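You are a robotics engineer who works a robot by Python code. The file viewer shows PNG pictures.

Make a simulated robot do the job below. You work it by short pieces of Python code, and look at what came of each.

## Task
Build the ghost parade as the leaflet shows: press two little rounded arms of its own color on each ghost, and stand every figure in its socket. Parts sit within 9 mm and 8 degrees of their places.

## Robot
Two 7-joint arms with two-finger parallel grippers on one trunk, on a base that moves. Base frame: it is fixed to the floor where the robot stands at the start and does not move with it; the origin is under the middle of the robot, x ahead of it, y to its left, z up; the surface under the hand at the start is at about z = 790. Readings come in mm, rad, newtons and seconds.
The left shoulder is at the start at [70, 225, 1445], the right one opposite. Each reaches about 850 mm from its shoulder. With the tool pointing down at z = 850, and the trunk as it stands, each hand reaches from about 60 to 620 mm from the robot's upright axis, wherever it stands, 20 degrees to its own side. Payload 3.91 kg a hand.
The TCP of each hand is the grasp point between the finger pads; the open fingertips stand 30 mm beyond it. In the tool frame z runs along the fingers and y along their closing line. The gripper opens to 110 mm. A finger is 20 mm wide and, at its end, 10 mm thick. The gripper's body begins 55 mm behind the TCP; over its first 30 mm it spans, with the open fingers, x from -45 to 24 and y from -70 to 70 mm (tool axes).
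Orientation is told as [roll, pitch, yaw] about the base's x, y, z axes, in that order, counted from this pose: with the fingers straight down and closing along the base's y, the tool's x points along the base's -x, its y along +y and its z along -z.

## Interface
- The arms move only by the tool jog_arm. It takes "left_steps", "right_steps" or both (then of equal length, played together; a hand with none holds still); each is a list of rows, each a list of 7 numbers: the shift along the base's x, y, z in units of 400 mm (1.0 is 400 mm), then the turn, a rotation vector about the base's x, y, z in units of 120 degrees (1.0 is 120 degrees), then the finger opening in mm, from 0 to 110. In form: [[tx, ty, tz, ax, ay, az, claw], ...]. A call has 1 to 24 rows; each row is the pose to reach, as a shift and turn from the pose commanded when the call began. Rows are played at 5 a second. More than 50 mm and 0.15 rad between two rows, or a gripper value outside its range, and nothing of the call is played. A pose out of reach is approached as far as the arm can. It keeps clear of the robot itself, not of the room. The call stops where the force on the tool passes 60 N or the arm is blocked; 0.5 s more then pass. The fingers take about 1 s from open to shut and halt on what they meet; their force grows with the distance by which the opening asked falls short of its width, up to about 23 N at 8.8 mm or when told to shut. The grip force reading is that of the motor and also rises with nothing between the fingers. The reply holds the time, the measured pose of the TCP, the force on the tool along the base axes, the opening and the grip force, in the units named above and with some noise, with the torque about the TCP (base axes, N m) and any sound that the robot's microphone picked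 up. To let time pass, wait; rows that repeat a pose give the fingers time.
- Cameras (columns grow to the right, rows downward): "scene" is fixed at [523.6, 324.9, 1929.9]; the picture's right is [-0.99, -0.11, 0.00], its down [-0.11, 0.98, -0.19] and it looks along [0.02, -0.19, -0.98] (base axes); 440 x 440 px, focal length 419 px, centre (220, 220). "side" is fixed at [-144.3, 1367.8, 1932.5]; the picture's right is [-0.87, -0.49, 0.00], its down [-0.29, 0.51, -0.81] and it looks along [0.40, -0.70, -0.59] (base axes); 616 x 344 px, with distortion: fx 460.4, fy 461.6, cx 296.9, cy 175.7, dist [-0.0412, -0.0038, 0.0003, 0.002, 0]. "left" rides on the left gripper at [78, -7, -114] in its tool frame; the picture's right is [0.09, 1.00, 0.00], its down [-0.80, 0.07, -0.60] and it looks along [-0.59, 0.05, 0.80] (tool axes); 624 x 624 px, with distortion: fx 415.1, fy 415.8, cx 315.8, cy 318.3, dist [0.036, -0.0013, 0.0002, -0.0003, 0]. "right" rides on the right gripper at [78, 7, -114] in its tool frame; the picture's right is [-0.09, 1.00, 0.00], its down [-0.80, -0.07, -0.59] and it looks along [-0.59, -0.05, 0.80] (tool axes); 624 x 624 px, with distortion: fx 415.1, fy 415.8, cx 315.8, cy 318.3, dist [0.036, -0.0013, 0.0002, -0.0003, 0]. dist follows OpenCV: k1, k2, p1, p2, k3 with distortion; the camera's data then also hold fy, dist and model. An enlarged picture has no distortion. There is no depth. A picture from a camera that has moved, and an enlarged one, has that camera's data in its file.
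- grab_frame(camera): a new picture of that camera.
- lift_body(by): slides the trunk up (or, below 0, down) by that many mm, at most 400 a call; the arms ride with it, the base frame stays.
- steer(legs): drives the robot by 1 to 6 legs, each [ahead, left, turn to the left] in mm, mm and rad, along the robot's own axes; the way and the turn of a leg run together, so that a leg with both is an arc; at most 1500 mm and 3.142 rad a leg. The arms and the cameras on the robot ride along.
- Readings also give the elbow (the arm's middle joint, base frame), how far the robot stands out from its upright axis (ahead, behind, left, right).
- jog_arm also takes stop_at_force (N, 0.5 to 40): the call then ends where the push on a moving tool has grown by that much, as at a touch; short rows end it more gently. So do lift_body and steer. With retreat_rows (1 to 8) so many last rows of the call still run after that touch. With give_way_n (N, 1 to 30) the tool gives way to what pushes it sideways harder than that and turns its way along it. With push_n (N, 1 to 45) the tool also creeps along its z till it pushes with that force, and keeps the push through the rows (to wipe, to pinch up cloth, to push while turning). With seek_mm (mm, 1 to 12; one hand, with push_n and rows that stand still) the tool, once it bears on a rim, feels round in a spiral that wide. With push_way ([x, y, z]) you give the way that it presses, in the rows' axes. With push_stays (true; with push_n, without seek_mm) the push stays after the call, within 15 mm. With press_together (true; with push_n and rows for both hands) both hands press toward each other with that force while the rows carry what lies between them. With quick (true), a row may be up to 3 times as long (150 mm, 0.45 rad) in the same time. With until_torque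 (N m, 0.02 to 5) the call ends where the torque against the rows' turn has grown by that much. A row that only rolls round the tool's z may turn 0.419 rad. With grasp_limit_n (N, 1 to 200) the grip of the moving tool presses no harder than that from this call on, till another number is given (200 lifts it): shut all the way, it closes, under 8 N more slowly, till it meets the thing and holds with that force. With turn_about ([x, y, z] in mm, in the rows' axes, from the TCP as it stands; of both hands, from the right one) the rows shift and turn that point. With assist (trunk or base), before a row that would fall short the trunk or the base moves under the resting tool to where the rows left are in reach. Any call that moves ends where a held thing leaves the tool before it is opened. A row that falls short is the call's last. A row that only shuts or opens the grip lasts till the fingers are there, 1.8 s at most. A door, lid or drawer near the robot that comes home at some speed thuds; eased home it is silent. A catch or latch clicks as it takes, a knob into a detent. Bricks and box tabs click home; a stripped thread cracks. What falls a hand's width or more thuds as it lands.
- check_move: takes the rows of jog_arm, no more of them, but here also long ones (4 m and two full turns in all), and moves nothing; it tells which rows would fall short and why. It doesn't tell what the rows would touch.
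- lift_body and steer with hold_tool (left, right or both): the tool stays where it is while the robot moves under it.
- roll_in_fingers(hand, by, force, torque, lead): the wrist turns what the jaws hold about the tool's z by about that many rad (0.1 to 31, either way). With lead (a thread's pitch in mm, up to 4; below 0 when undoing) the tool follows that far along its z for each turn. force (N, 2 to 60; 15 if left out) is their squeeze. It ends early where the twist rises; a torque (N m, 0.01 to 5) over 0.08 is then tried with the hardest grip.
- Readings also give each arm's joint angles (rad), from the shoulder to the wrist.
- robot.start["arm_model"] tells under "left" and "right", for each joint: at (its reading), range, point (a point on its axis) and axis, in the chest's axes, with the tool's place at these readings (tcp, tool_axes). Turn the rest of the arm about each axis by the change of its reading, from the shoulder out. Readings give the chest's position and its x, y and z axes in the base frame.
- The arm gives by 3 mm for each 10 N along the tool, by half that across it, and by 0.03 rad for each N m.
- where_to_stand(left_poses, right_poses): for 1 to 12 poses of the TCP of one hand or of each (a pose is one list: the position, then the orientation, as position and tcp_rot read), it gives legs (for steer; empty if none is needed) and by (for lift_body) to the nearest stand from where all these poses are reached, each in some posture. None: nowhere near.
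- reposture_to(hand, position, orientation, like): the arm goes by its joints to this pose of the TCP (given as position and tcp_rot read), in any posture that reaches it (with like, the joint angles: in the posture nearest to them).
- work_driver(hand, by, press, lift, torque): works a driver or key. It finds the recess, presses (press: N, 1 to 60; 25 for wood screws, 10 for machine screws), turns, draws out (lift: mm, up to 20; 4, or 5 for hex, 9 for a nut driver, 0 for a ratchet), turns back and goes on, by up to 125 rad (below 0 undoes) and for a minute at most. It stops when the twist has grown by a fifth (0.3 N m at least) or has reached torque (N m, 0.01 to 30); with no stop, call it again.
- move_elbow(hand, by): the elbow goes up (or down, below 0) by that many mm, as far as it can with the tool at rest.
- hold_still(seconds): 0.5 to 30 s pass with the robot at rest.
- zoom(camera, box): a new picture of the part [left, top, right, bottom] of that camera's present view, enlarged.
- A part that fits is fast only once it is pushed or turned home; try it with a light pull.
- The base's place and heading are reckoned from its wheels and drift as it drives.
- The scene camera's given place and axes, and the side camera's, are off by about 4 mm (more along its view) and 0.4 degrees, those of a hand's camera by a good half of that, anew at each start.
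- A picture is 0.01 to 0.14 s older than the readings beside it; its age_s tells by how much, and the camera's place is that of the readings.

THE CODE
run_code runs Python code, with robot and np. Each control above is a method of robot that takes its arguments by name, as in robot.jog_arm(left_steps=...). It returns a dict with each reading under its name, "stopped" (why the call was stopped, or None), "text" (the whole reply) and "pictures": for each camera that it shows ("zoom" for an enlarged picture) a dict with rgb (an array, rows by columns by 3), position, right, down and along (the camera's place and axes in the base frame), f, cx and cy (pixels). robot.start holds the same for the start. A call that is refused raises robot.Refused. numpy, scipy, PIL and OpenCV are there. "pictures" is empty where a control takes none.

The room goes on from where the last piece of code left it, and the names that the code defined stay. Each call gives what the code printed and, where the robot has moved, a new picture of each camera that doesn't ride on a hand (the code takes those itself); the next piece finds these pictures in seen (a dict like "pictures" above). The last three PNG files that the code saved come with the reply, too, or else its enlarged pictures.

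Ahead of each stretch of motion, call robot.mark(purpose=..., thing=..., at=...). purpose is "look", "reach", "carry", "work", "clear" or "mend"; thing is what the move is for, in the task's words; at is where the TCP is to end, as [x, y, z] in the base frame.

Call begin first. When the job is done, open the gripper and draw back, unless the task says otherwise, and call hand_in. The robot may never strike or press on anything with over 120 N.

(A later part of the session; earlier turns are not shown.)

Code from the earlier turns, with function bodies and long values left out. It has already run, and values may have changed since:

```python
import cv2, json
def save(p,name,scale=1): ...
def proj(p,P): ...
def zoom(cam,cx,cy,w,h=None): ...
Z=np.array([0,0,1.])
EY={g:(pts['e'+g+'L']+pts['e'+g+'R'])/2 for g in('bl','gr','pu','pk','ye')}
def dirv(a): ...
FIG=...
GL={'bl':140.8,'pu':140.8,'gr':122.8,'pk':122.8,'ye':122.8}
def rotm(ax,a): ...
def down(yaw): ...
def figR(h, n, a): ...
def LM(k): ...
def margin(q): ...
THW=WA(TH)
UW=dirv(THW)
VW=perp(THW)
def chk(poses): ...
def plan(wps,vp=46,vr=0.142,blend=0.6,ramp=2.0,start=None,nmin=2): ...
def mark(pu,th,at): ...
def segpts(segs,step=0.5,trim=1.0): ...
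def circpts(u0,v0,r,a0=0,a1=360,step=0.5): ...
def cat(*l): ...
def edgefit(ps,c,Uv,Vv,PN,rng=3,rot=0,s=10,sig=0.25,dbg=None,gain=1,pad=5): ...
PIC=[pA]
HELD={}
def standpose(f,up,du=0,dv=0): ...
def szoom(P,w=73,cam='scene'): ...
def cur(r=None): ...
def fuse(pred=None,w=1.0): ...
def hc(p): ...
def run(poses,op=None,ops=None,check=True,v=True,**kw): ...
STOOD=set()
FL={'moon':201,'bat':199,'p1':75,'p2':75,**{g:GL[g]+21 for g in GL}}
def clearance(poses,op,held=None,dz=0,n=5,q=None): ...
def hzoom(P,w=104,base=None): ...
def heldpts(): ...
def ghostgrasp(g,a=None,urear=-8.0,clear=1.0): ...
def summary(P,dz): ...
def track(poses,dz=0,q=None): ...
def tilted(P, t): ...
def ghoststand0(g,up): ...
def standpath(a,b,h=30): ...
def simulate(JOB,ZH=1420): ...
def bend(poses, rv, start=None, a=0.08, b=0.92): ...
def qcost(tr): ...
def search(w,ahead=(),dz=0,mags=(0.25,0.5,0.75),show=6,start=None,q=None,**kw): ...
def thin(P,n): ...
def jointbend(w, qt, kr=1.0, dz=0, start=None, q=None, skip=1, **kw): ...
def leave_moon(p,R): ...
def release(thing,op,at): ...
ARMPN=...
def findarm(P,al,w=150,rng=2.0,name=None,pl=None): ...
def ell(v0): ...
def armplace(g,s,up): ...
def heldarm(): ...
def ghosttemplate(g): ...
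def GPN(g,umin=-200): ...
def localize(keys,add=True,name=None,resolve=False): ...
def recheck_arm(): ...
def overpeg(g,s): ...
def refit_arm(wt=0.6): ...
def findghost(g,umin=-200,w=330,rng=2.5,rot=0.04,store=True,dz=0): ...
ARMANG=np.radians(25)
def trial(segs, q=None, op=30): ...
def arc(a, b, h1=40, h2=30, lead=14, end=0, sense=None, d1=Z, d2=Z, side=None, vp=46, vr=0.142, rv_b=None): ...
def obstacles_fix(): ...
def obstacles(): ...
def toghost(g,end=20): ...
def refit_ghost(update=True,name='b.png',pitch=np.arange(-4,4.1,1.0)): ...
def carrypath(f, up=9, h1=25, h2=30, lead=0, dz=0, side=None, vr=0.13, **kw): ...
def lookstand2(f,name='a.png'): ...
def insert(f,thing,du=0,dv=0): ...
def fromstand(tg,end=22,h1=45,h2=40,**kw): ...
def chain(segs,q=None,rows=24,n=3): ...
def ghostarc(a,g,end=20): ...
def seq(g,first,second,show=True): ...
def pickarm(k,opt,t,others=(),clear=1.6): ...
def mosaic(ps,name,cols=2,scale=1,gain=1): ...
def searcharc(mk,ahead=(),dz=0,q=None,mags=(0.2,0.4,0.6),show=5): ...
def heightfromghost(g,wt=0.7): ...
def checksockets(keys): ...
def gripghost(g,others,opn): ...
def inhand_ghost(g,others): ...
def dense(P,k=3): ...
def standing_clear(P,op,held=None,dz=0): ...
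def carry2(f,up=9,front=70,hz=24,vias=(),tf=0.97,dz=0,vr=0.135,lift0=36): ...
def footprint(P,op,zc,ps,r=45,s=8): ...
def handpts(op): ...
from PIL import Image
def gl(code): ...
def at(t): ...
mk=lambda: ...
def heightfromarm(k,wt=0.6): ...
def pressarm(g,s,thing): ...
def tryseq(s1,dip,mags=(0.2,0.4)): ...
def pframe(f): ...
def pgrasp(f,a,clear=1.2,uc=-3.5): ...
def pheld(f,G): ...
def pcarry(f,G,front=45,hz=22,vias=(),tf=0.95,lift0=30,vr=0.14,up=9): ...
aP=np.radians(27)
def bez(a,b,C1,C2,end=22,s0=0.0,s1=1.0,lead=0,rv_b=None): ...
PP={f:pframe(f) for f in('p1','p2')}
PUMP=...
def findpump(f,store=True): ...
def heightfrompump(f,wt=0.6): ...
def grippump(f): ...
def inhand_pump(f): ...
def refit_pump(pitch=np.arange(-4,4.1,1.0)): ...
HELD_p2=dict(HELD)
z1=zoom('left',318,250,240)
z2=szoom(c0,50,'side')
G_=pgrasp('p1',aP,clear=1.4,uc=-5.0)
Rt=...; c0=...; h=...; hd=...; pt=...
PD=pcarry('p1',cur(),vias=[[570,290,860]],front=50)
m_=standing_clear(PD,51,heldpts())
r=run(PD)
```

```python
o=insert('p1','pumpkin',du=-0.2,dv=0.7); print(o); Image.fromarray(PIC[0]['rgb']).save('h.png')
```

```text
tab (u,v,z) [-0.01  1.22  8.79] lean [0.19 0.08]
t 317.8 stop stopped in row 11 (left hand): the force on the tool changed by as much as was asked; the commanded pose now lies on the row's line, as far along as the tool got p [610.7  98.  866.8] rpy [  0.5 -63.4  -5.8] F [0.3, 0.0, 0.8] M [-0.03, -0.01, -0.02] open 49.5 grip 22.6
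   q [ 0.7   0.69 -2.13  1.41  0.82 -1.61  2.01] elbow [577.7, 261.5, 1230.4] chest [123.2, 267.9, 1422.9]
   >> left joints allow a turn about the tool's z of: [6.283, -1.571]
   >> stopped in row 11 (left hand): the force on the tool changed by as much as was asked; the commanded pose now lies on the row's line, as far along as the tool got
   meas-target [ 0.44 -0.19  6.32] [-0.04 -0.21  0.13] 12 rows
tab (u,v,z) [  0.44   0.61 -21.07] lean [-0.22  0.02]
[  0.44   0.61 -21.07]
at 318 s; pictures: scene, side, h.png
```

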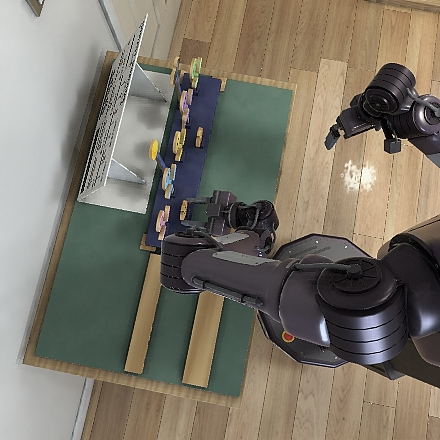

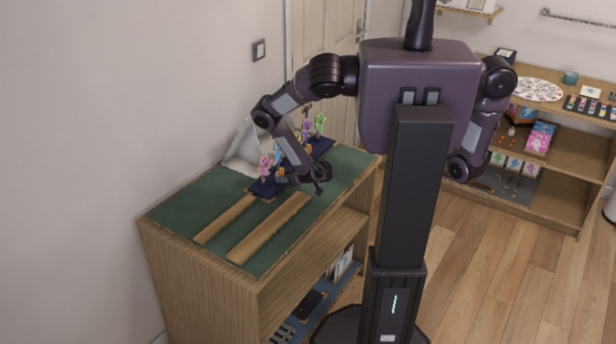

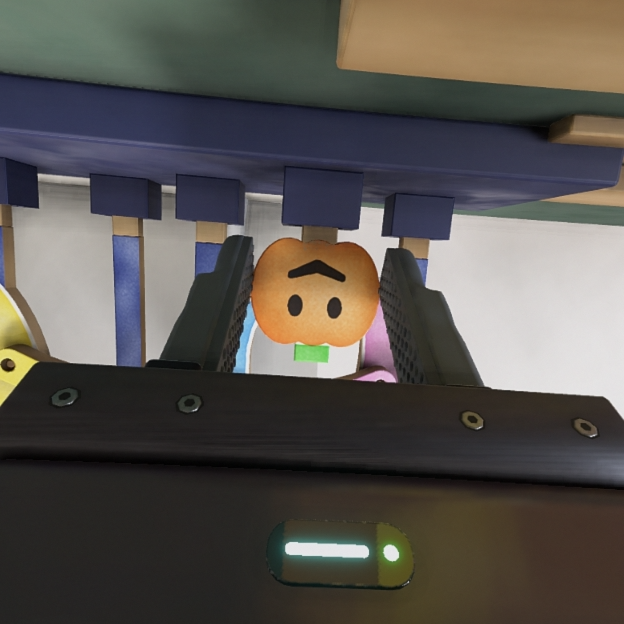

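```python
STOOD.add('p1'); HELD_p1=dict(HELD); HELD.clear(); p,R=cur(); C=[]
for tp,adeg in (([520,20,1010],52),([520,60,1000],50),([530,0,1020],56)):
    E_=(np.array(tp,float),figR(Z,-UW,np.radians(adeg))); A_=p-30*R[:,2]
    PE=bez((p,R),E_,A_-35*R[:,2],E_[0]+[10,20,-50],end=0,lead=30); standing_clear(PE[1:],100); clearance(PE,100,n=4); chk(PE); C.append((E_,PE))
```

```text
standing: [('p1', (36.1, 0.0)), ('p1_stem', (50.0, 0.3)), ('pk_arms', (68.2, 0.0)), ('bl', (73.6, 0.0)), ('pk', (74.0, 0.0))]
clear: [('hand', 'table', 28.9, 0), ('fing', 'p1', 29.9, 0), ('fing', 'base', 40.0, 0), ('fing', 's_p1', 45.0, 0)] | my ik err 0.0 q [ 0.55  0.83 -1.46  1.97  0.87 -1.78  1.41] rows 7
every row is in reach
standing: [('p1', (36.0, 0.0)), ('p1_stem', (50.4, 0.0)), ('pk_arms', (67.8, 0.0)), ('bl', (72.9, 0.0)), ('pk', (73.3, 0.0))]
clear: [('hand', 'table', 28.9, 0), ('fing', 'p1', 29.9, 0), ('fing', 'base', 40.0, 0), ('fing', 's_p1', 45.0, 0)] | my ik err 0.0 q [ 0.66  0.92 -1.7   2.04  0.91 -1.76  1.54] rows 7
every row is in reach
standing: [('p1', (35.2, 0.0)), ('p1_stem', (48.3, 0.7)), ('pk_arms', (67.2, 0.0)), ('bl', (72.3, 0.0)), ('pk', (72.8, 0.0))]
clear: [('hand', 'table', 28.9, 0), ('fing', 'p1', 29.9, 0), ('fing', 'base', 40.0, 0), ('fing', 's_p1', 45.0, 0)] | my ik err 0.0 q [ 0.4   0.77 -1.17  1.95  0.84 -1.77  1.24] rows 8
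every row is in reach
at 318 s; pictures: scene, side
```

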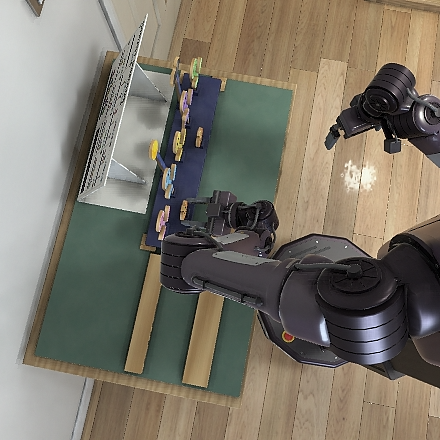

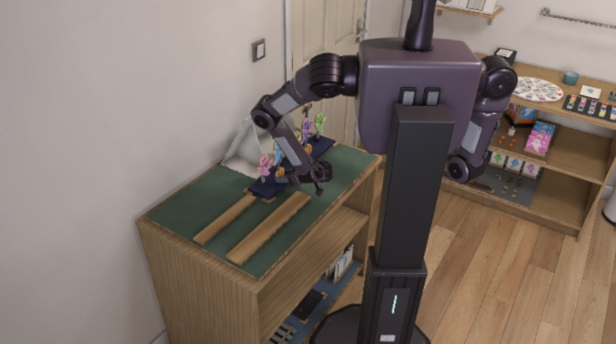

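```python
E_=C[0][0]; release('pumpkin',64,E_[0]); p,R=cur(); A_=p-30*R[:,2]
PE=bez((p,R),E_,A_-35*R[:,2],E_[0]+[10,20,-50],end=0,lead=30)
r=run(PE,ops=[64,80]+[110]*(len(PE)-2)); fuse()
Image.fromarray(np.ascontiguousarray(PIC[0]['rgb'][::-1,::-1])).resize((1248,1248),Image.LANCZOS).crop((0,440,1248,1248)).save('h.png')
z1=szoom(LM('s_ye')+70*Z,170,'side'); z2=szoom(LM('s_ye')+70*Z,215,'scene'); save(z1,'a.png',2); save(z2,'b.png',2)
```

```text
released 64.5 [-0.2, 0.6, -0.1] 318.6
t 320.5 stop None p [ 520.   19. 1011.] rpy [  0.2 -37.9  -5.9] F [0.0, -0.4, -0.6] M [-0.01, 0.01, 0.01] open 109.8 grip 0.0
   q [ 0.59  0.83 -1.51  1.98  0.9  -1.8   1.41] elbow [594.1, 296.0, 1242.6] chest [123.2, 267.8, 1422.9]
   >> left joints allow a turn about the tool's z of: [1.222, -1.745]
   meas-target [-0.24 -1.23  0.56] [ 0.22  0.11 -0.05] 7 rows
at 320 s; pictures: scene, side, h.png, a.png, b.png
```

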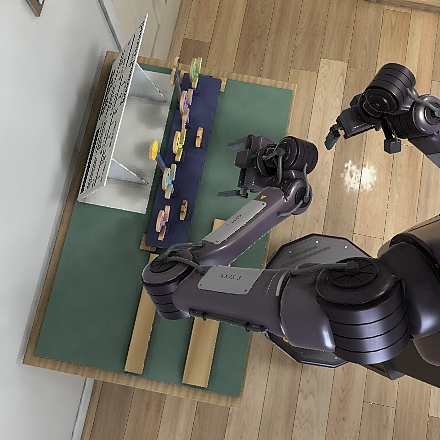

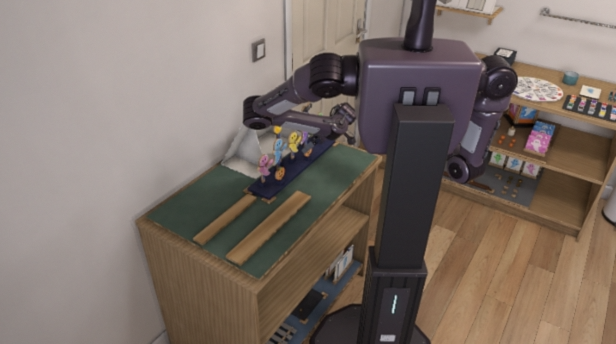

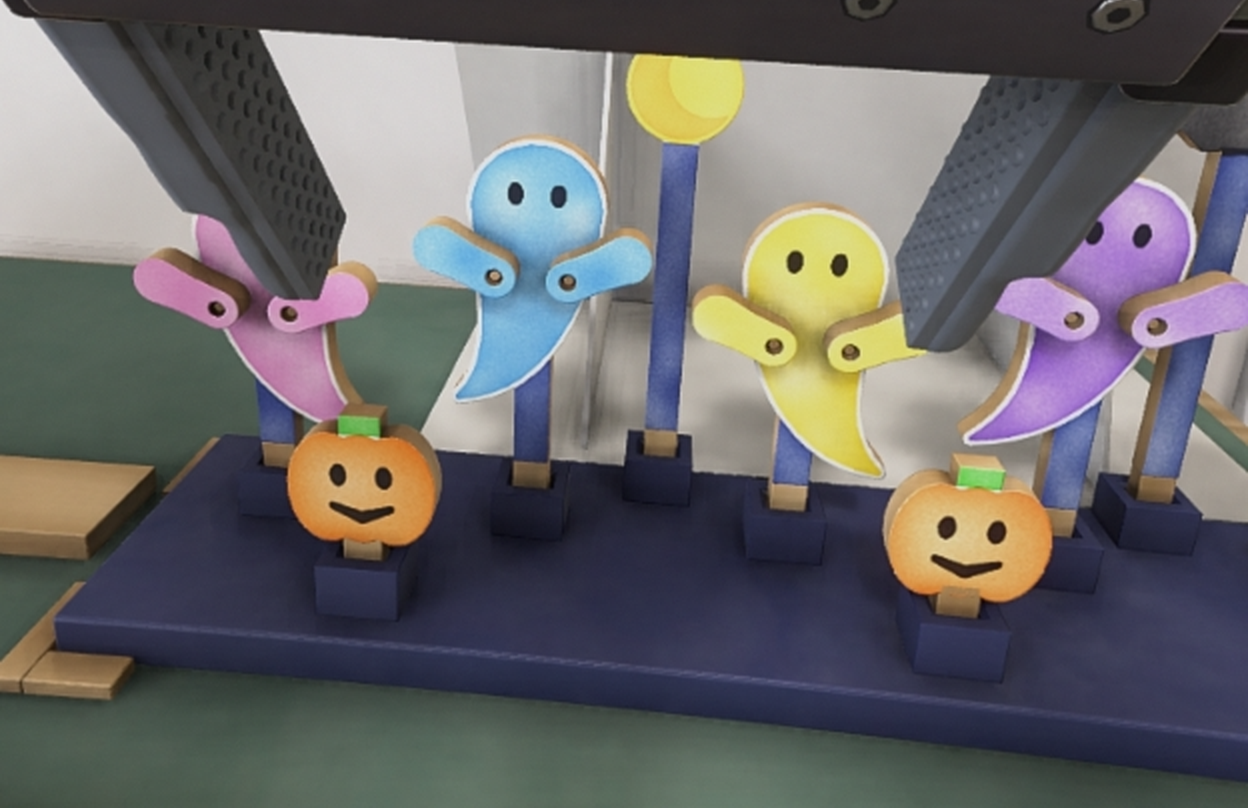

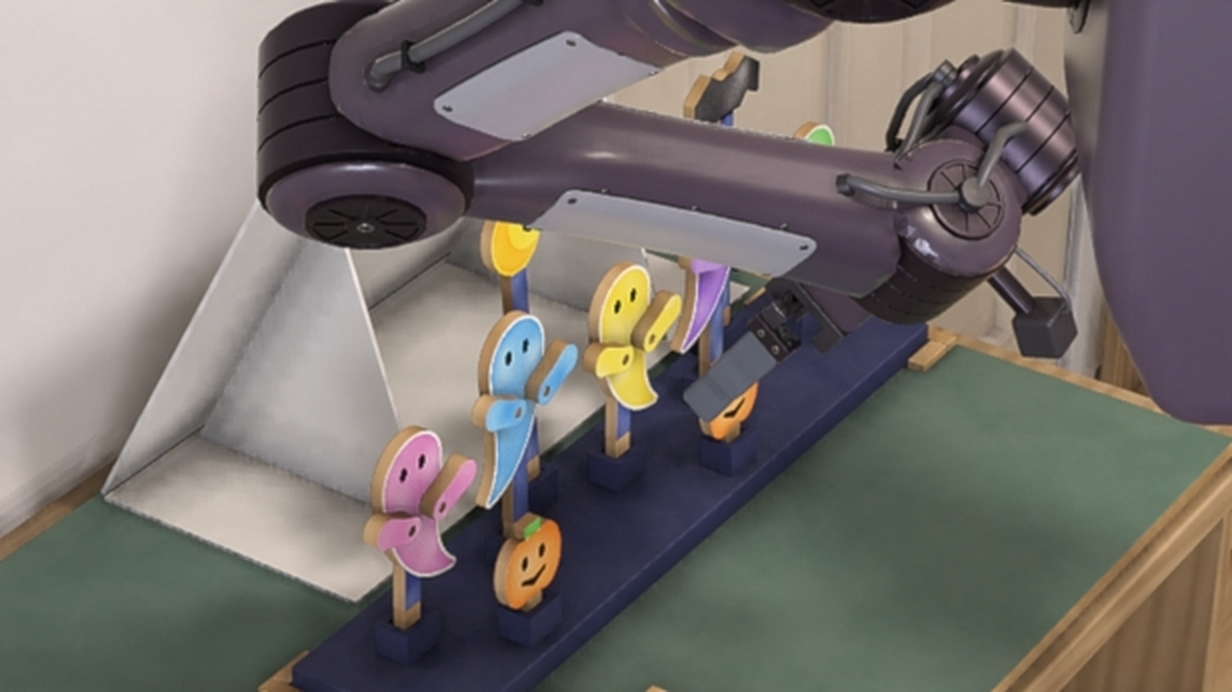

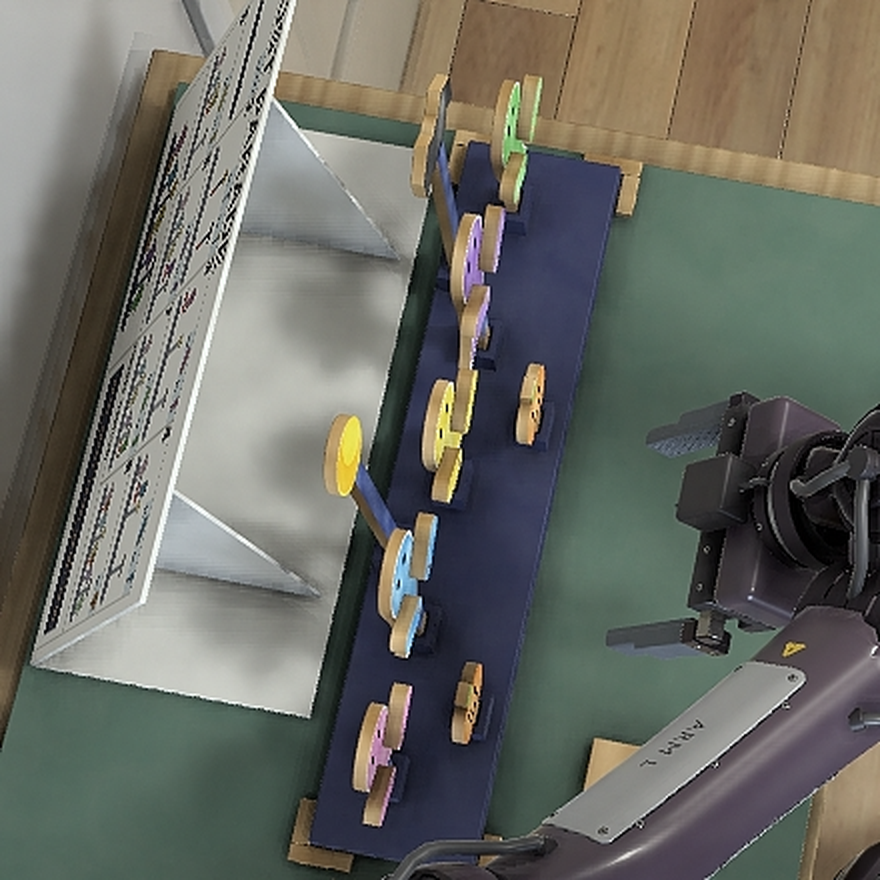

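```python
ims=[]
for f in ['pk','p1','bl','moon','ye','p2','pu','bat','gr']:
    s=LM('s_'+f); L=FL[f]; top=s+Z*(L-20); z=szoom(s+Z*(L-20)*0.75,62,'scene'); im=np.ascontiguousarray(np.clip(z['rgb']*1.25,0,255).astype(np.uint8))
    def dot(P,col=(255,0,0)):
        u,v=proj(z,P); cv2.circle(im,(int(round(u)),int(round(v))),1,col,-1)
    if f in EY:
        c0=s+Z*(GL[f]-20)-4*UW
        for u_,v_ in GPN(f)[0][::3]: dot(c0+u_*Z+v_*VW)
        for sd in(-1,1):
            al=np.array([np.sin(ARMANG),sd*np.cos(ARMANG)]); pe=np.array([-al[1],al[0]])
            for a1,a2 in ARMPN[0][::4]:
                w=np.array([-29,sd*13.5])+a1*al+a2*pe; dot(c0-10*UW+w[0]*Z+w[1]*VW,(0,0,255))
    elif f[0]=='p':
        c0=s+Z*(51.4-20)-4*UW
        for u_,v_ in PUMP[0][::3]: dot(c0+u_*Z+v_*VW)
    else:
        for zz in np.arange(0,L-20,4):
            for sv in(-7,7): dot(s+zz*Z-4*UW+sv*VW)
        if f=='moon':
            for t in np.linspace(0,6.28,50): dot(top-22*Z+22*(np.cos(t)*Z+np.sin(t)*VW)-4*UW,(0,0,255))
    ims.append(im)
mosaic(ims,'a.png',cols=3)
```

```text
at 320 s; pictures: a.png
```

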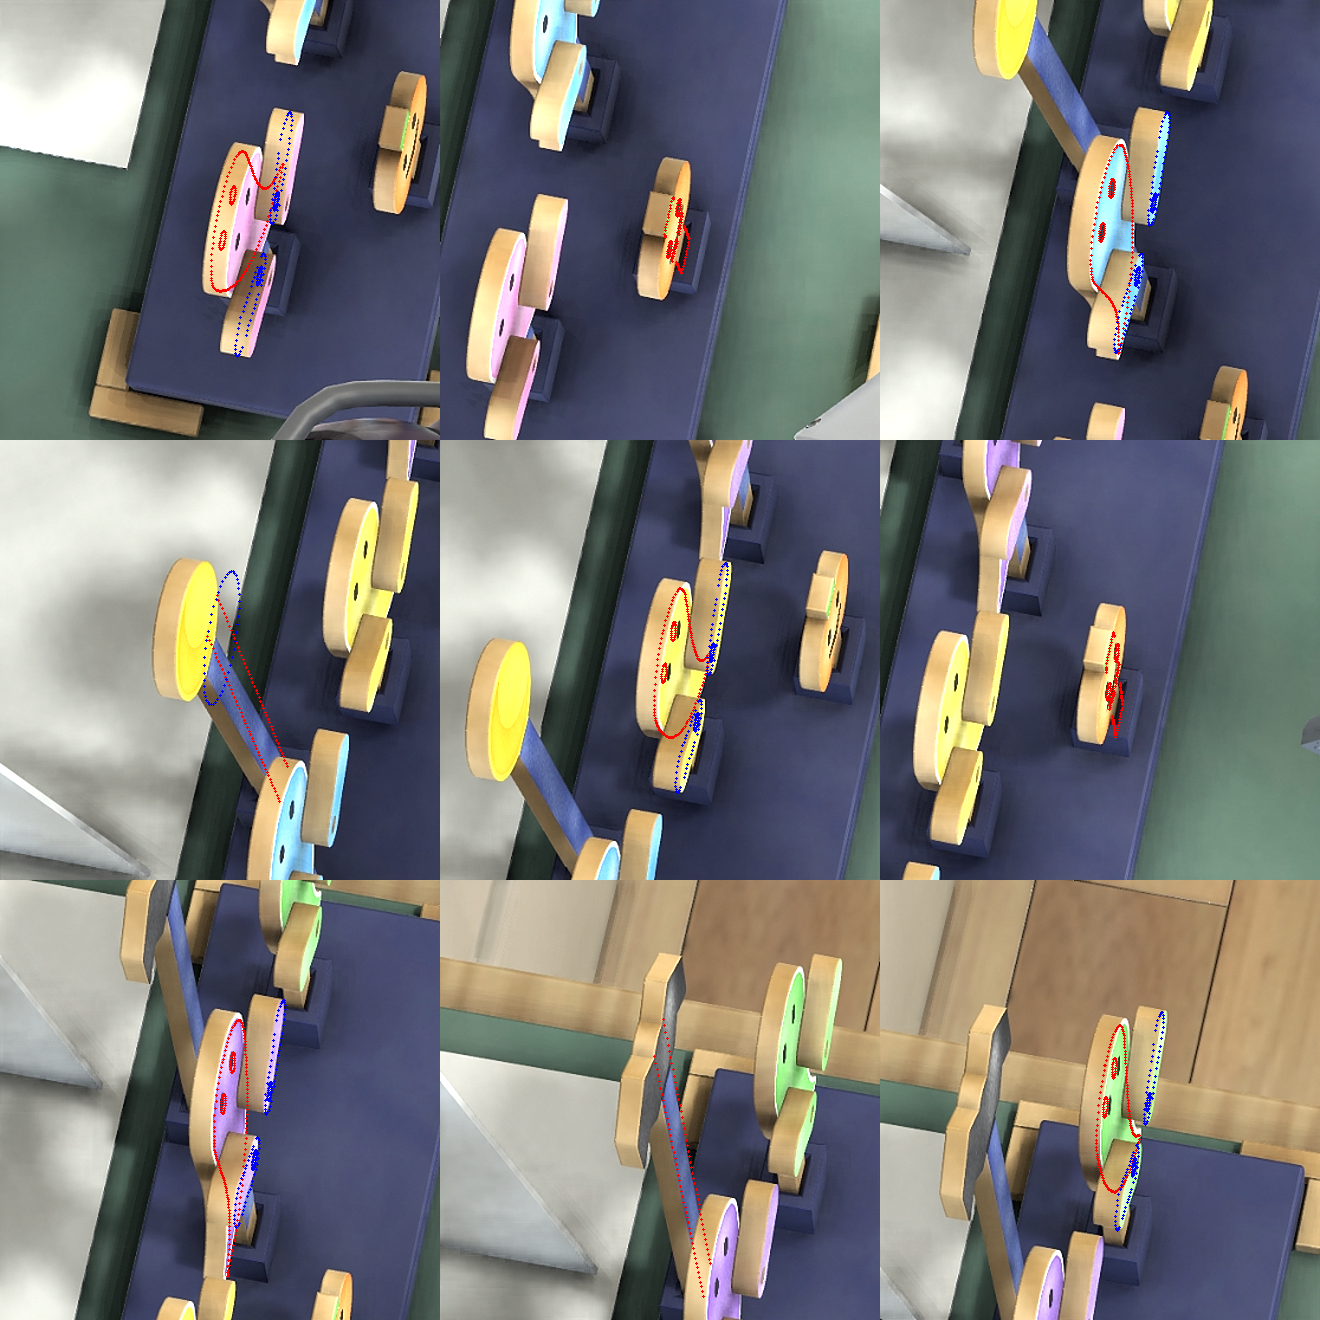

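```python
s=LM('s_moon'); 
zs_=szoom(s+Z*150,50,'scene'); zh=hc(hzoom(s+Z*90,260)); zd=szoom(s+Z*150,60,'side')
def moonPN(Rr=22.0):
    return cat(circpts(179,0,Rr,-150,150,0.6),segpts([((35,7),(150,7)),((35,-7),(150,-7))],step=1.5))
out=[]
for lean in np.radians(np.arange(0,4.01,0.25)):
    h=Z*np.cos(lean)+UW*np.sin(lean); n=-UW*np.cos(lean)+Z*np.sin(lean); e=s-20*Z-0.5*UW*lean/0.05+4*n
    out.append((lean,e,h))
ims=[]
for z,k in((zs_,1.4),(zh,1),(zd,1)):
    im=np.ascontiguousarray(cv2.resize(z['rgb'],None,fx=k,fy=k,interpolation=cv2.INTER_CUBIC))
    for i,col in((0,(0,0,255)),(11,(255,0,0))):
        lean,e,h=out[i]
        for u_,v_ in moonPN()[0][::3]:
            u,v=proj(z,e+u_*h+v_*VW)*k; cv2.circle(im,(int(u),int(v)),1,col,-1)
    ims.append(im)
mosaic(ims,'a.png',cols=3)
print(np.degrees(out[11][0]),(out[11][1]+179*out[11][2]-out[0][1]-179*out[0][2])@UW)
```

```text
2.75 8.11272591508225
at 320 s; pictures: a.png
```

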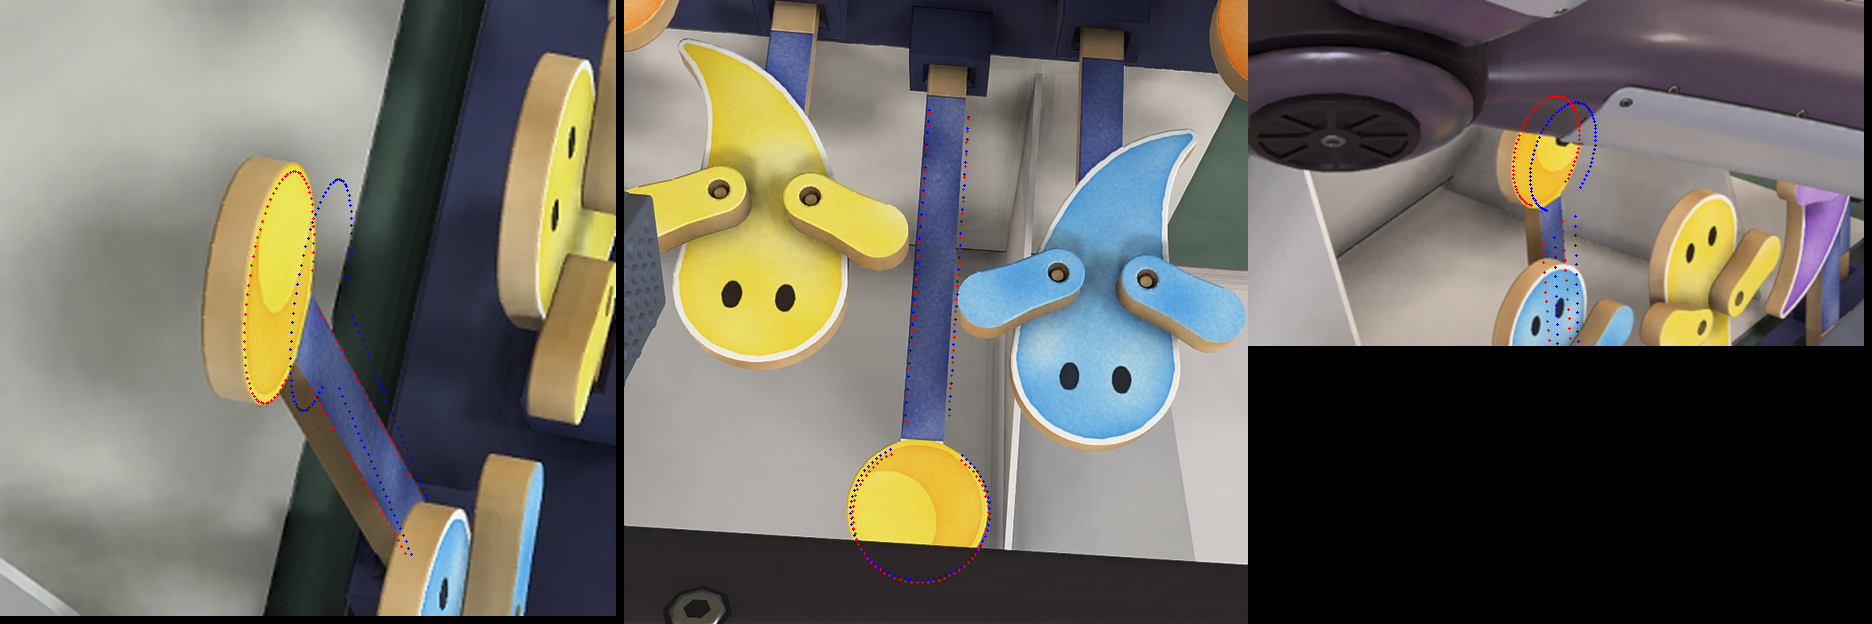

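```python
s=LM('s_moon'); C={}
for psi in (THW-np.pi/2,THW+np.pi/2):
    for t in (0,0.35,-0.35):
        M_=tilted((s+Z*(1003+30-s[2]),down(psi)),t)
        PM=arc(cur(),M_,lead=0,h1=30,h2=22,end=32); print('== yaw',round(np.degrees(psi)),'lean',t,len(PM))
        standing_clear(PM,50); tr=track(PM+[M_]); print(max(x[1] for x in tr).round(1),np.round([margin(x[0]) for x in tr],2)); clearance(PM+[M_],44,n=6); chk(PM+[M_]); C[(round(np.degrees(psi)),t)]=(M_,PM)
```

```text
== yaw -96 lean 0 14
standing: [('moon', (19.9, 9.3)), ('moon_stem', (20.7, 10.7)), ('leaflet', (30.0, 13.0)), ('bl', (54.2, 13.0)), ('bl_stem', (56.2, 7.0))]
0.0 [0.22 0.27 0.32 0.36 0.38 0.37 0.33 0.28 0.23 0.18 0.13 0.1  0.08 0.09 0.17]
clear: [('fing', 'moon', 16.0, 14), ('fing', 'moon_stem', 17.0, 14), ('hand', 'leaflet', 18.1, 14), ('fing', 'bl', 23.3, 14), ('fing', 'prop0', 31.4, 14), ('fing', 'leaflet', 32.9, 14)] | my ik err 0.0 q [ 0.34  0.17  0.22  1.45  0.34 -1.84 -1.16] rows 15
left hand would fall short: row 8, 9, 10, 11, 12, 13, 14, 15 (row 8: the arm would meet the robot's body; short by 8.0 mm and 0.07 rad; another posture of the arm reaches the last pose; with assist the robot looks for a place from which the rows are in reach)
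== yaw -96 lean 0.35 15
standing: [('moon', (21.5, 11.7)), ('moon_stem', (21.6, 11.7)), ('leaflet', (29.9, 14.0)), ('bl', (58.8, 7.7)), ('bl_stem', (61.4, 7.7))]
31.7 [0.22 0.24 0.25 0.25 0.22 0.18 0.14 0.1  0.05 0.02 0.   0.   0.   0.   0.   0.02]
clear: [('hand', 'leaflet', 9.3, 15), ('fing', 'moon', 16.0, 15), ('fing', 'moon_stem', 17.0, 15), ('fing', 'bl', 29.9, 15), ('fing', 'leaflet', 32.9, 14), ('fing', 'prop0', 36.5, 15)] | my ik err 31.7 q [ 0.5   0.28 -0.01  1.2   0.04 -1.98 -0.77] rows 16
left hand would fall short: row 8, 9, 10, 11, 12, 13, 14, 15, 16 (row 8: the arm would meet the robot's body; short by 14.0 mm and 0.122 rad; another posture of the arm reaches the last pose; with assist the robot looks for a place from which the rows are in reach)
== yaw -96 lean -0.35 14
standing: [('moon', (18.8, 9.3)), ('moon_stem', (20.7, 10.7)), ('leaflet', (29.9, 13.0)), ('bl', (52.8, 7.0)), ('bl_stem', (54.4, 7.0))]
0.0 [0.23 0.29 0.39 0.38 0.43 0.42 0.43 0.32 0.24 0.22 0.24 0.26 0.22 0.22 0.3 ]
clear: [('hand', 'leaflet', 9.3, 14), ('fing', 'moon', 16.0, 14), ('fing', 'moon_stem', 17.0, 14), ('fing', 'bl', 23.6, 14), ('fing', 'prop0', 31.8, 14), ('fing', 'leaflet', 32.9, 13)] | my ik err 0.0 q [ 0.34 -0.1   0.61  1.61  0.36 -1.71 -1.51] rows 15
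every row is in reach
== yaw 84 lean 0 14
standing: [('moon', (19.9, 9.7)), ('moon_stem', (20.3, 10.0)), ('leaflet', (30.0, 13.0)), ('bl', (54.2, 13.0)), ('prop0', (56.7, 13.0))]
0.0 [0.2  0.16 0.13 0.09 0.06 0.04 0.03 0.02 0.01 0.01 0.01 0.02 0.04 0.06 0.15]
clear: [('fing', 'moon', 16.0, 14), ('fing', 'moon_stem', 17.0, 14), ('hand', 'leaflet', 18.1, 14), ('fing', 'bl', 23.3, 14), ('fing', 'prop0', 31.4, 14), ('fing', 'leaflet', 32.9, 14)] | my ik err 0.0 q [ 0.36  0.22  0.11  1.41  0.64 -1.86  1.76] rows 15
every row is in reach
== yaw 84 lean 0.35 15
standing: [('moon', (21.5, 11.7)), ('moon_stem', (21.6, 11.3)), ('leaflet', (29.9, 14.0)), ('bl', (54.3, 14.0)), ('prop0', (56.9, 14.0))]
0.0 [0.2  0.19 0.18 0.16 0.15 0.14 0.13 0.12 0.12 0.11 0.11 0.12 0.13 0.14 0.16 0.27]
clear: [('hand', 'leaflet', 9.3, 15), ('fing', 'moon', 16.0, 15), ('fing', 'moon_stem', 17.0, 15), ('fing', 'bl', 23.6, 15), ('fing', 'prop0', 31.8, 15), ('fing', 'leaflet', 32.9, 14)] | my ik err 0.0 q [ 0.36 -0.    0.45  1.53  0.96 -1.74  1.19] rows 16
every row is in reach
== yaw 84 lean -0.35 14
standing: [('moon', (18.8, 9.3)), ('moon_stem', (19.7, 9.7)), ('leaflet', (29.9, 13.0)), ('bl', (60.0, 13.0)), ('prop0', (63.2, 13.0))]
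41.0 [0.19 0.14 0.08 0.03 0.   0.   0.   0.   0.   0.   0.   0.   0.   0.   0.02]
clear: [('hand', 'leaflet', 9.3, 14), ('fing', 'moon', 16.0, 14), ('fing', 'moon_stem', 17.0, 14), ('fing', 'bl', 29.9, 14), ('fing', 'leaflet', 32.9, 13), ('fing', 'prop0', 36.5, 14)] | my ik err 41.0 q [ 0.51  0.29 -0.05  1.2   0.14 -1.98  2.29] rows 15
left hand would fall short: row 8, 9, 10, 11, 12, 13, 14, 15 (row 8: joint 6 at its end (1 is at the shoulder); short by 17.0 mm and 0.14 rad; another posture of the arm reaches the last pose; with assist the robot looks for a place from which the rows are in reach)
at 320 s; pictures: scene, side
```

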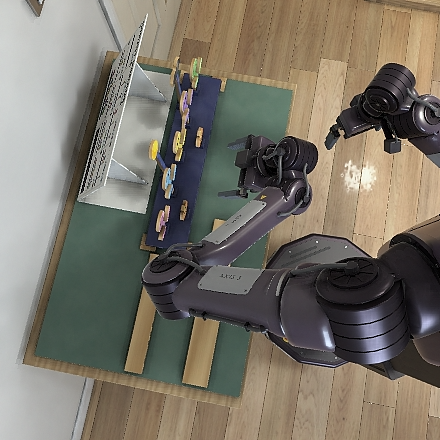

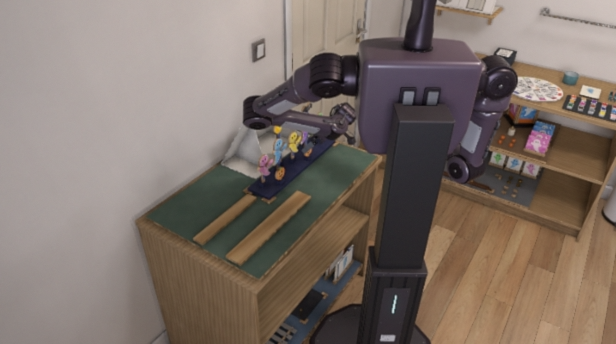

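```python
LEAN=np.radians(2.8); foot=s-20*Z
def moonc(lean): return foot-0.5*UW*lean/0.05+179*(Z*np.cos(lean)+UW*np.sin(lean))
RM=figR(Z,-UW,np.radians(50))
def moonG(lean):
    R_=rotm(VW,lean-LEAN)@RM; return moonc(lean)-21*R_[:,2],R_
print(rotm(VW,0.05)@Z@UW)   # + means a turn about VW leans toward +u
MG=moonG(LEAN); PM=arc(cur(),MG,lead=0,h1=12,h2=20,end=26,d2=-RM[:,2]); 
STOOD.discard('moon'); _m=FIG.pop('moon')
standing_clear(PM+[MG],60); clearance(PM+[MG,moonG(0)],58,n=6); chk(PM+[MG,moonG(0)]); print(np.round([margin(x[0]) for x in track(PM+[MG])],2))
FIG['moon']=_m; STOOD.add('moon'); print([x[0].round() for x in PM],MG[0])
```

```text
0.04997916927067833
standing: [('bl', (24.1, 6.0)), ('bl_stem', (25.0, 6.0)), ('prop0', (27.3, 6.0)), ('ye', (35.8, 6.0)), ('ye_stem', (36.7, 6.0))]
clear: [('fing', 'bl', 17.8, 7), ('fing', 'bl_stem', 19.0, 7), ('fing', 'prop0', 27.3, 6), ('fing', 'ye', 30.2, 7), ('fing', 'ye_stem', 31.2, 7), ('fing', 'bl_arms', 43.6, 7)] | my ik err 0.0 q [ 0.17  0.57 -0.6   1.63  1.03 -1.36  0.58] rows 8
every row is in reach
[0.22 0.26 0.32 0.4  0.43 0.46 0.53]
[array([ 528.,   17., 1016.]), array([ 558.,   11., 1025.]), array([ 599.,    4., 1033.]), array([ 641.,   -4., 1038.]), array([ 672.,  -10., 1038.]), array([ 682.,  -11., 1035.])] [ 698.46  -13.09 1014.76]
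at 320 s; pictures: scene, side
```

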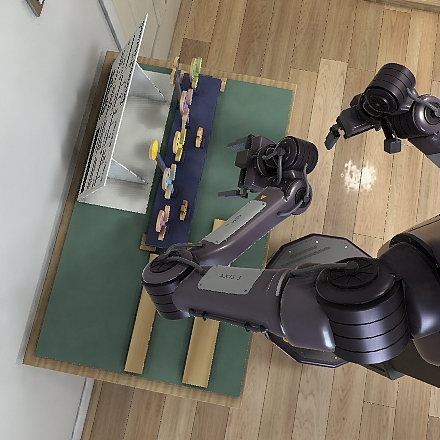

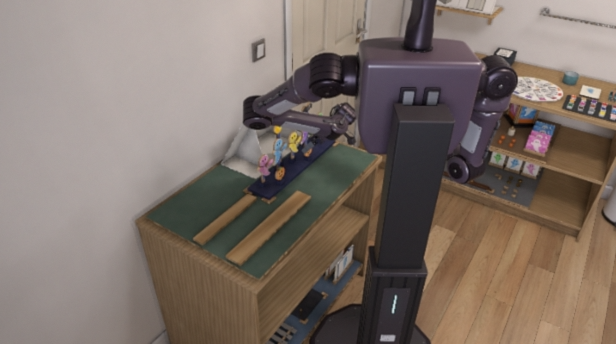

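```python
mark('mend','moon',MG[0]); r=run(PM,op=58); fuse()
def moonfit(lean,v0=0.0):
    h=Z*np.cos(lean)+UW*np.sin(lean); n=-UW*np.cos(lean)+Z*np.sin(lean); c0=moonc(lean)+4*n; d=[]
    z=hc(hzoom(c0-15*h,260)); PN=cat(circpts(0,0,22.6,-150,150,0.6),segpts([((-60,7),(-25,7)),((-60,-7),(-25,-7))],step=1.0))
    Q,x,s_=edgefit([z],c0,h,VW,PN,rng=3,rot=0.02,s=8,sig=0.25,dbg=d,pad=2); print('moon seen off (up,v)',x[:2],'turn',np.degrees(x[2]).round(2),round(s_,3)); return x,d[0]
x_,dd=moonfit(LEAN); mosaic([dd,PIC[0]['rgb']],'a.png')
```

```text
t 322.4 stop None p [ 683.1  -11.3 1034.5] rpy [ -0.3 -40.2  -5.4] F [-0.3, -0.4, 0.1] M [0.01, 0.02, 0.0] open 57.8 grip 0.2
   q [ 0.18  0.64 -0.62  1.73  1.   -1.48  0.63] elbow [532.9, 335.5, 1181.8] chest [123.6, 268.0, 1422.9]
   >> left joints allow a turn about the tool's z of: [6.109, -3.316]
   meas-target [ 1.04  0.23 -0.86] [-0.31 -0.16 -0.01] 6 rows
moon seen off (up,v) [-1.36 -0.77] turn 0.04 0.376
at 322 s; pictures: scene, side, a.png
```

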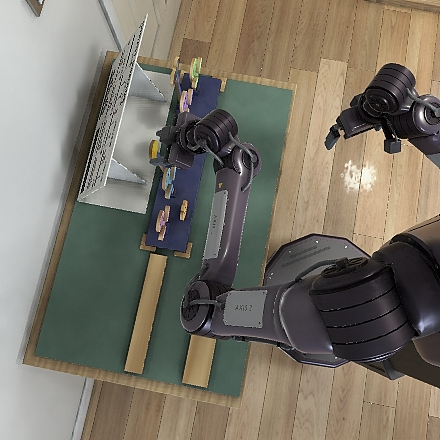

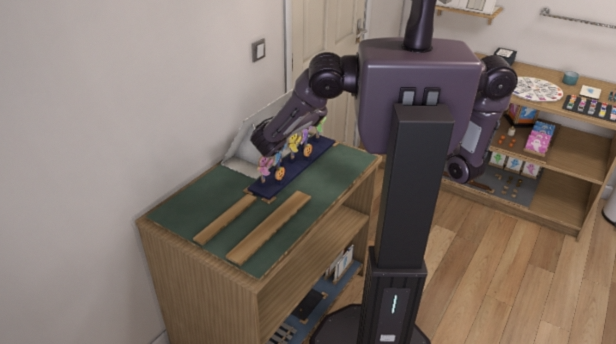

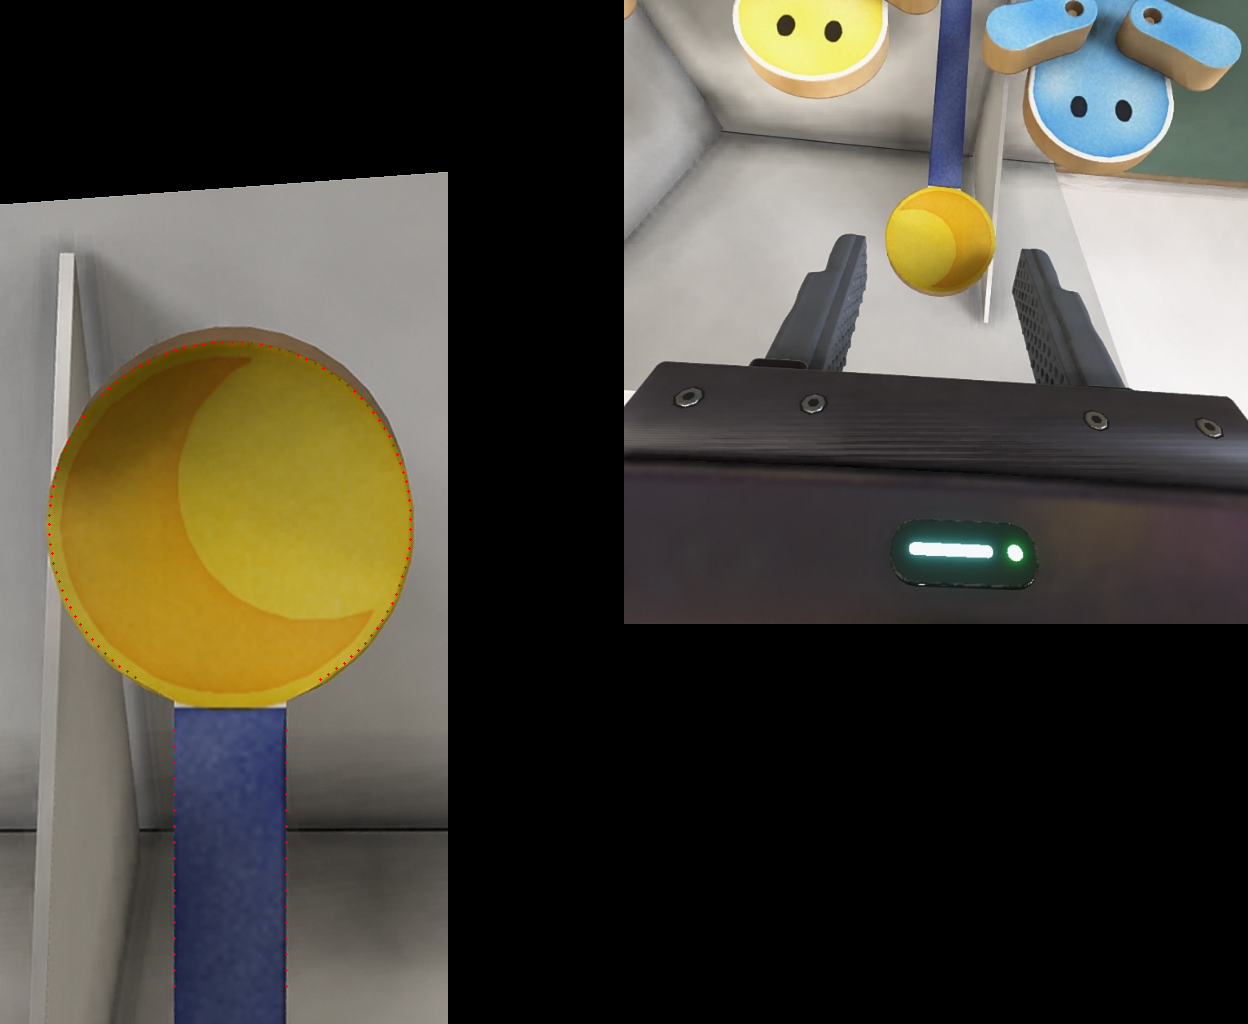

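```python
sh=x_[0]*Z+x_[1]*VW; G_=(MG[0]+sh,MG[1])
r=run(plan([G_],vp=9,ramp=1.5),op=58,stop_at_force=4)
assert not r['stopped']
r=run([cur()],op=0,check=False,grasp_limit_n=10); fuse((G_[0],G_[1]),0.4)
x2,dd=moonfit(LEAN)
p,R=cur(); P_=[]
for fr in (0.2,0.55,0.9,1.0):
    a_=moonG(LEAN); b_=moonG(LEAN*(1-fr)); P_.append((p+b_[0]-a_[0],b_[1]@a_[1].T@R))
r=run(P_,op=0,stop_at_force=6); fuse()
def moonview():
    z=szoom(s+Z*150,50,'scene'); k=1.4; im=np.ascontiguousarray(cv2.resize(z['rgb'],None,fx=k,fy=k,interpolation=cv2.INTER_CUBIC))
    for i,col in((0,(0,0,255)),(11,(255,0,0))):
        lean,e,h=out[i]
        for u_,v_ in moonPN(22.6)[0][::3]:
            u,v=proj(z,e+u_*h+v_*VW)*k; cv2.circle(im,(int(u),int(v)),1,col,-1)
    return im
x3,d3=moonfit(0); mosaic([moonview(),d3[200:]],'a.png')
```

```text
t 324.1 stop None p [ 699.1  -14.3 1013.6] rpy [  0.2 -40.   -5.7] F [0.0, -0.3, 0.2] M [0.02, -0.04, 0.01] open 57.8 grip 0.1
   q [ 0.14  0.55 -0.5   1.64  0.92 -1.38  0.6 ] elbow [512.3, 329.4, 1168.0] chest [123.5, 267.9, 1422.9]
   >> left joints allow a turn about the tool's z of: [6.109, -2.618]
   meas-target [ 0.4  -0.18  0.37] [ 0.14 -0.11  0.02] 5 rows
t 325.6 stop None p [ 699.3  -14.5 1013.7] rpy [  0.5 -39.8  -6.1] F [-0.6, 0.3, 0.2] M [0.06, 0.04, -0.02] open 44.9 grip 8.2
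   q [ 0.15  0.55 -0.5   1.64  0.92 -1.38  0.59] elbow [507.2, 328.3, 1164.7] chest [123.3, 268.1, 1422.9]
   >> left joints allow a turn about the tool's z of: [6.109, -2.618]
   meas-target [ 0.49 -0.29 -0.38] [ 0.37  0.28 -0.15] 1 rows
moon seen off (up,v) [-0.62 -0.95] turn 0.13 0.442
t 327.0 stop None p [ 688.6  -12.4 1013. ] rpy [  0.3 -42.9  -5.9] F [-0.8, -0.1, -0.4] M [0.02, 0.02, 0.01] open 44.8 grip 8.2
   q [ 0.18  0.61 -0.64  1.65  1.01 -1.39  0.64] elbow [522.0, 329.1, 1176.2] chest [123.6, 267.8, 1422.9]
   >> left joints allow a turn about the tool's z of: [6.283, -2.793]
   meas-target [-0.98  0.62  0.19] [ 0.02 -0.21 -0.01] 4 rows
moon seen off (up,v) [-0.45 -0.31] turn -0.0 0.414
at 327 s; pictures: scene, side, a.png
```

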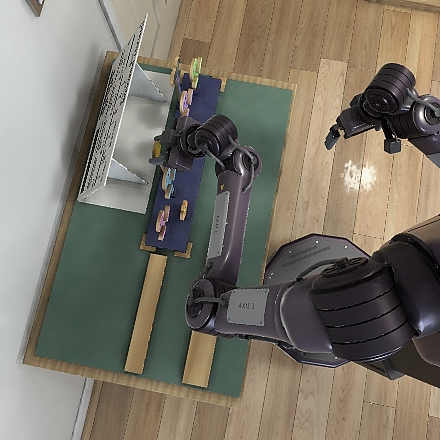

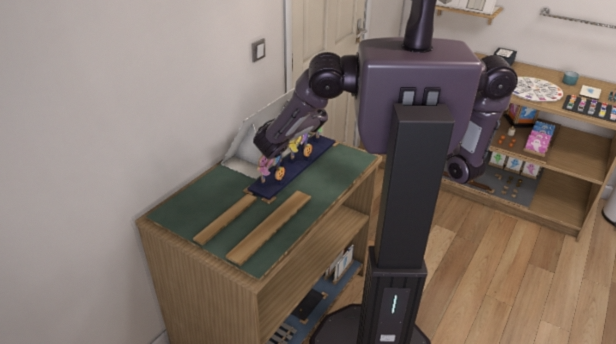

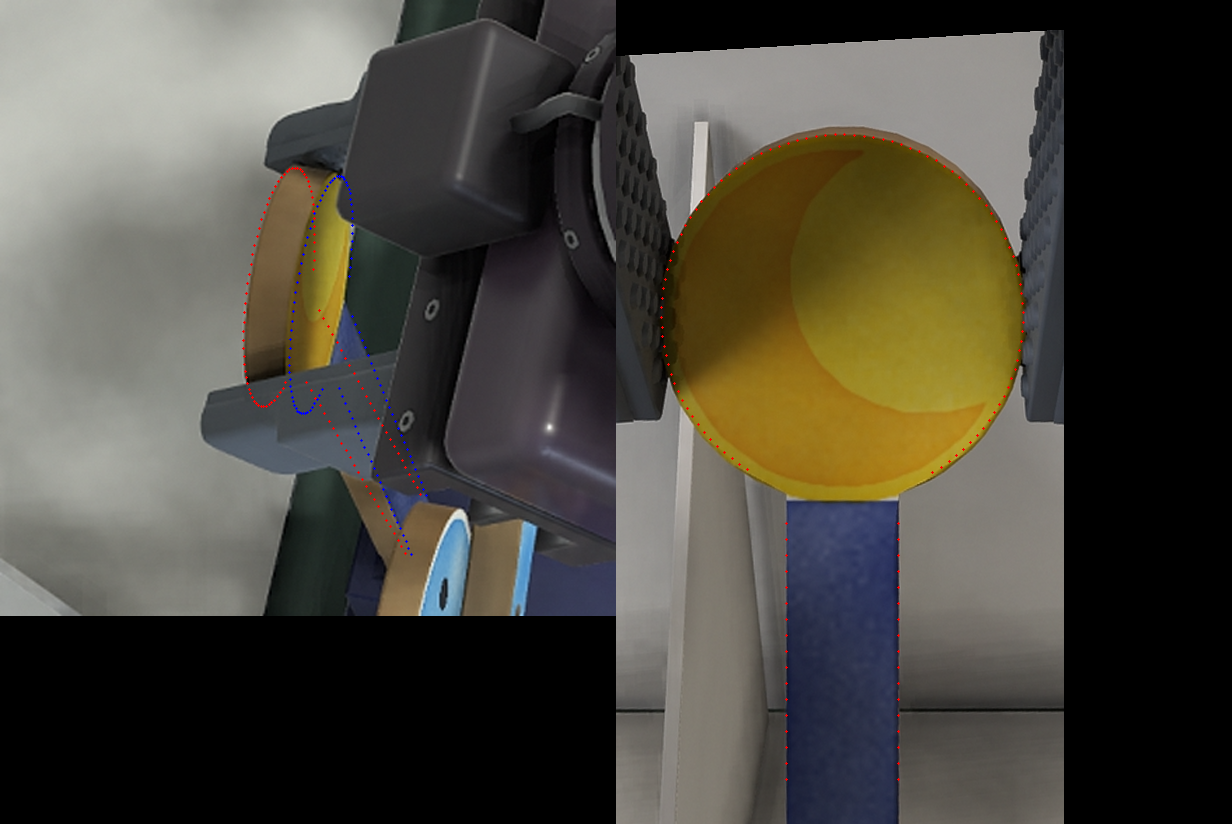

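```python
EF=(np.array([520,20,1030.]),cur()[1])
release('moon',58,EF[0]); x4,d4=moonfit(0); mosaic([moonview(),d4[200:]],'a.png')
```

```text
released 57.6 [-0.6, -0.1, 0.7] 327.6
moon seen off (up,v) [ 0.54 -1.21] turn -1.32 0.303
at 328 s; pictures: scene, side, a.png
```

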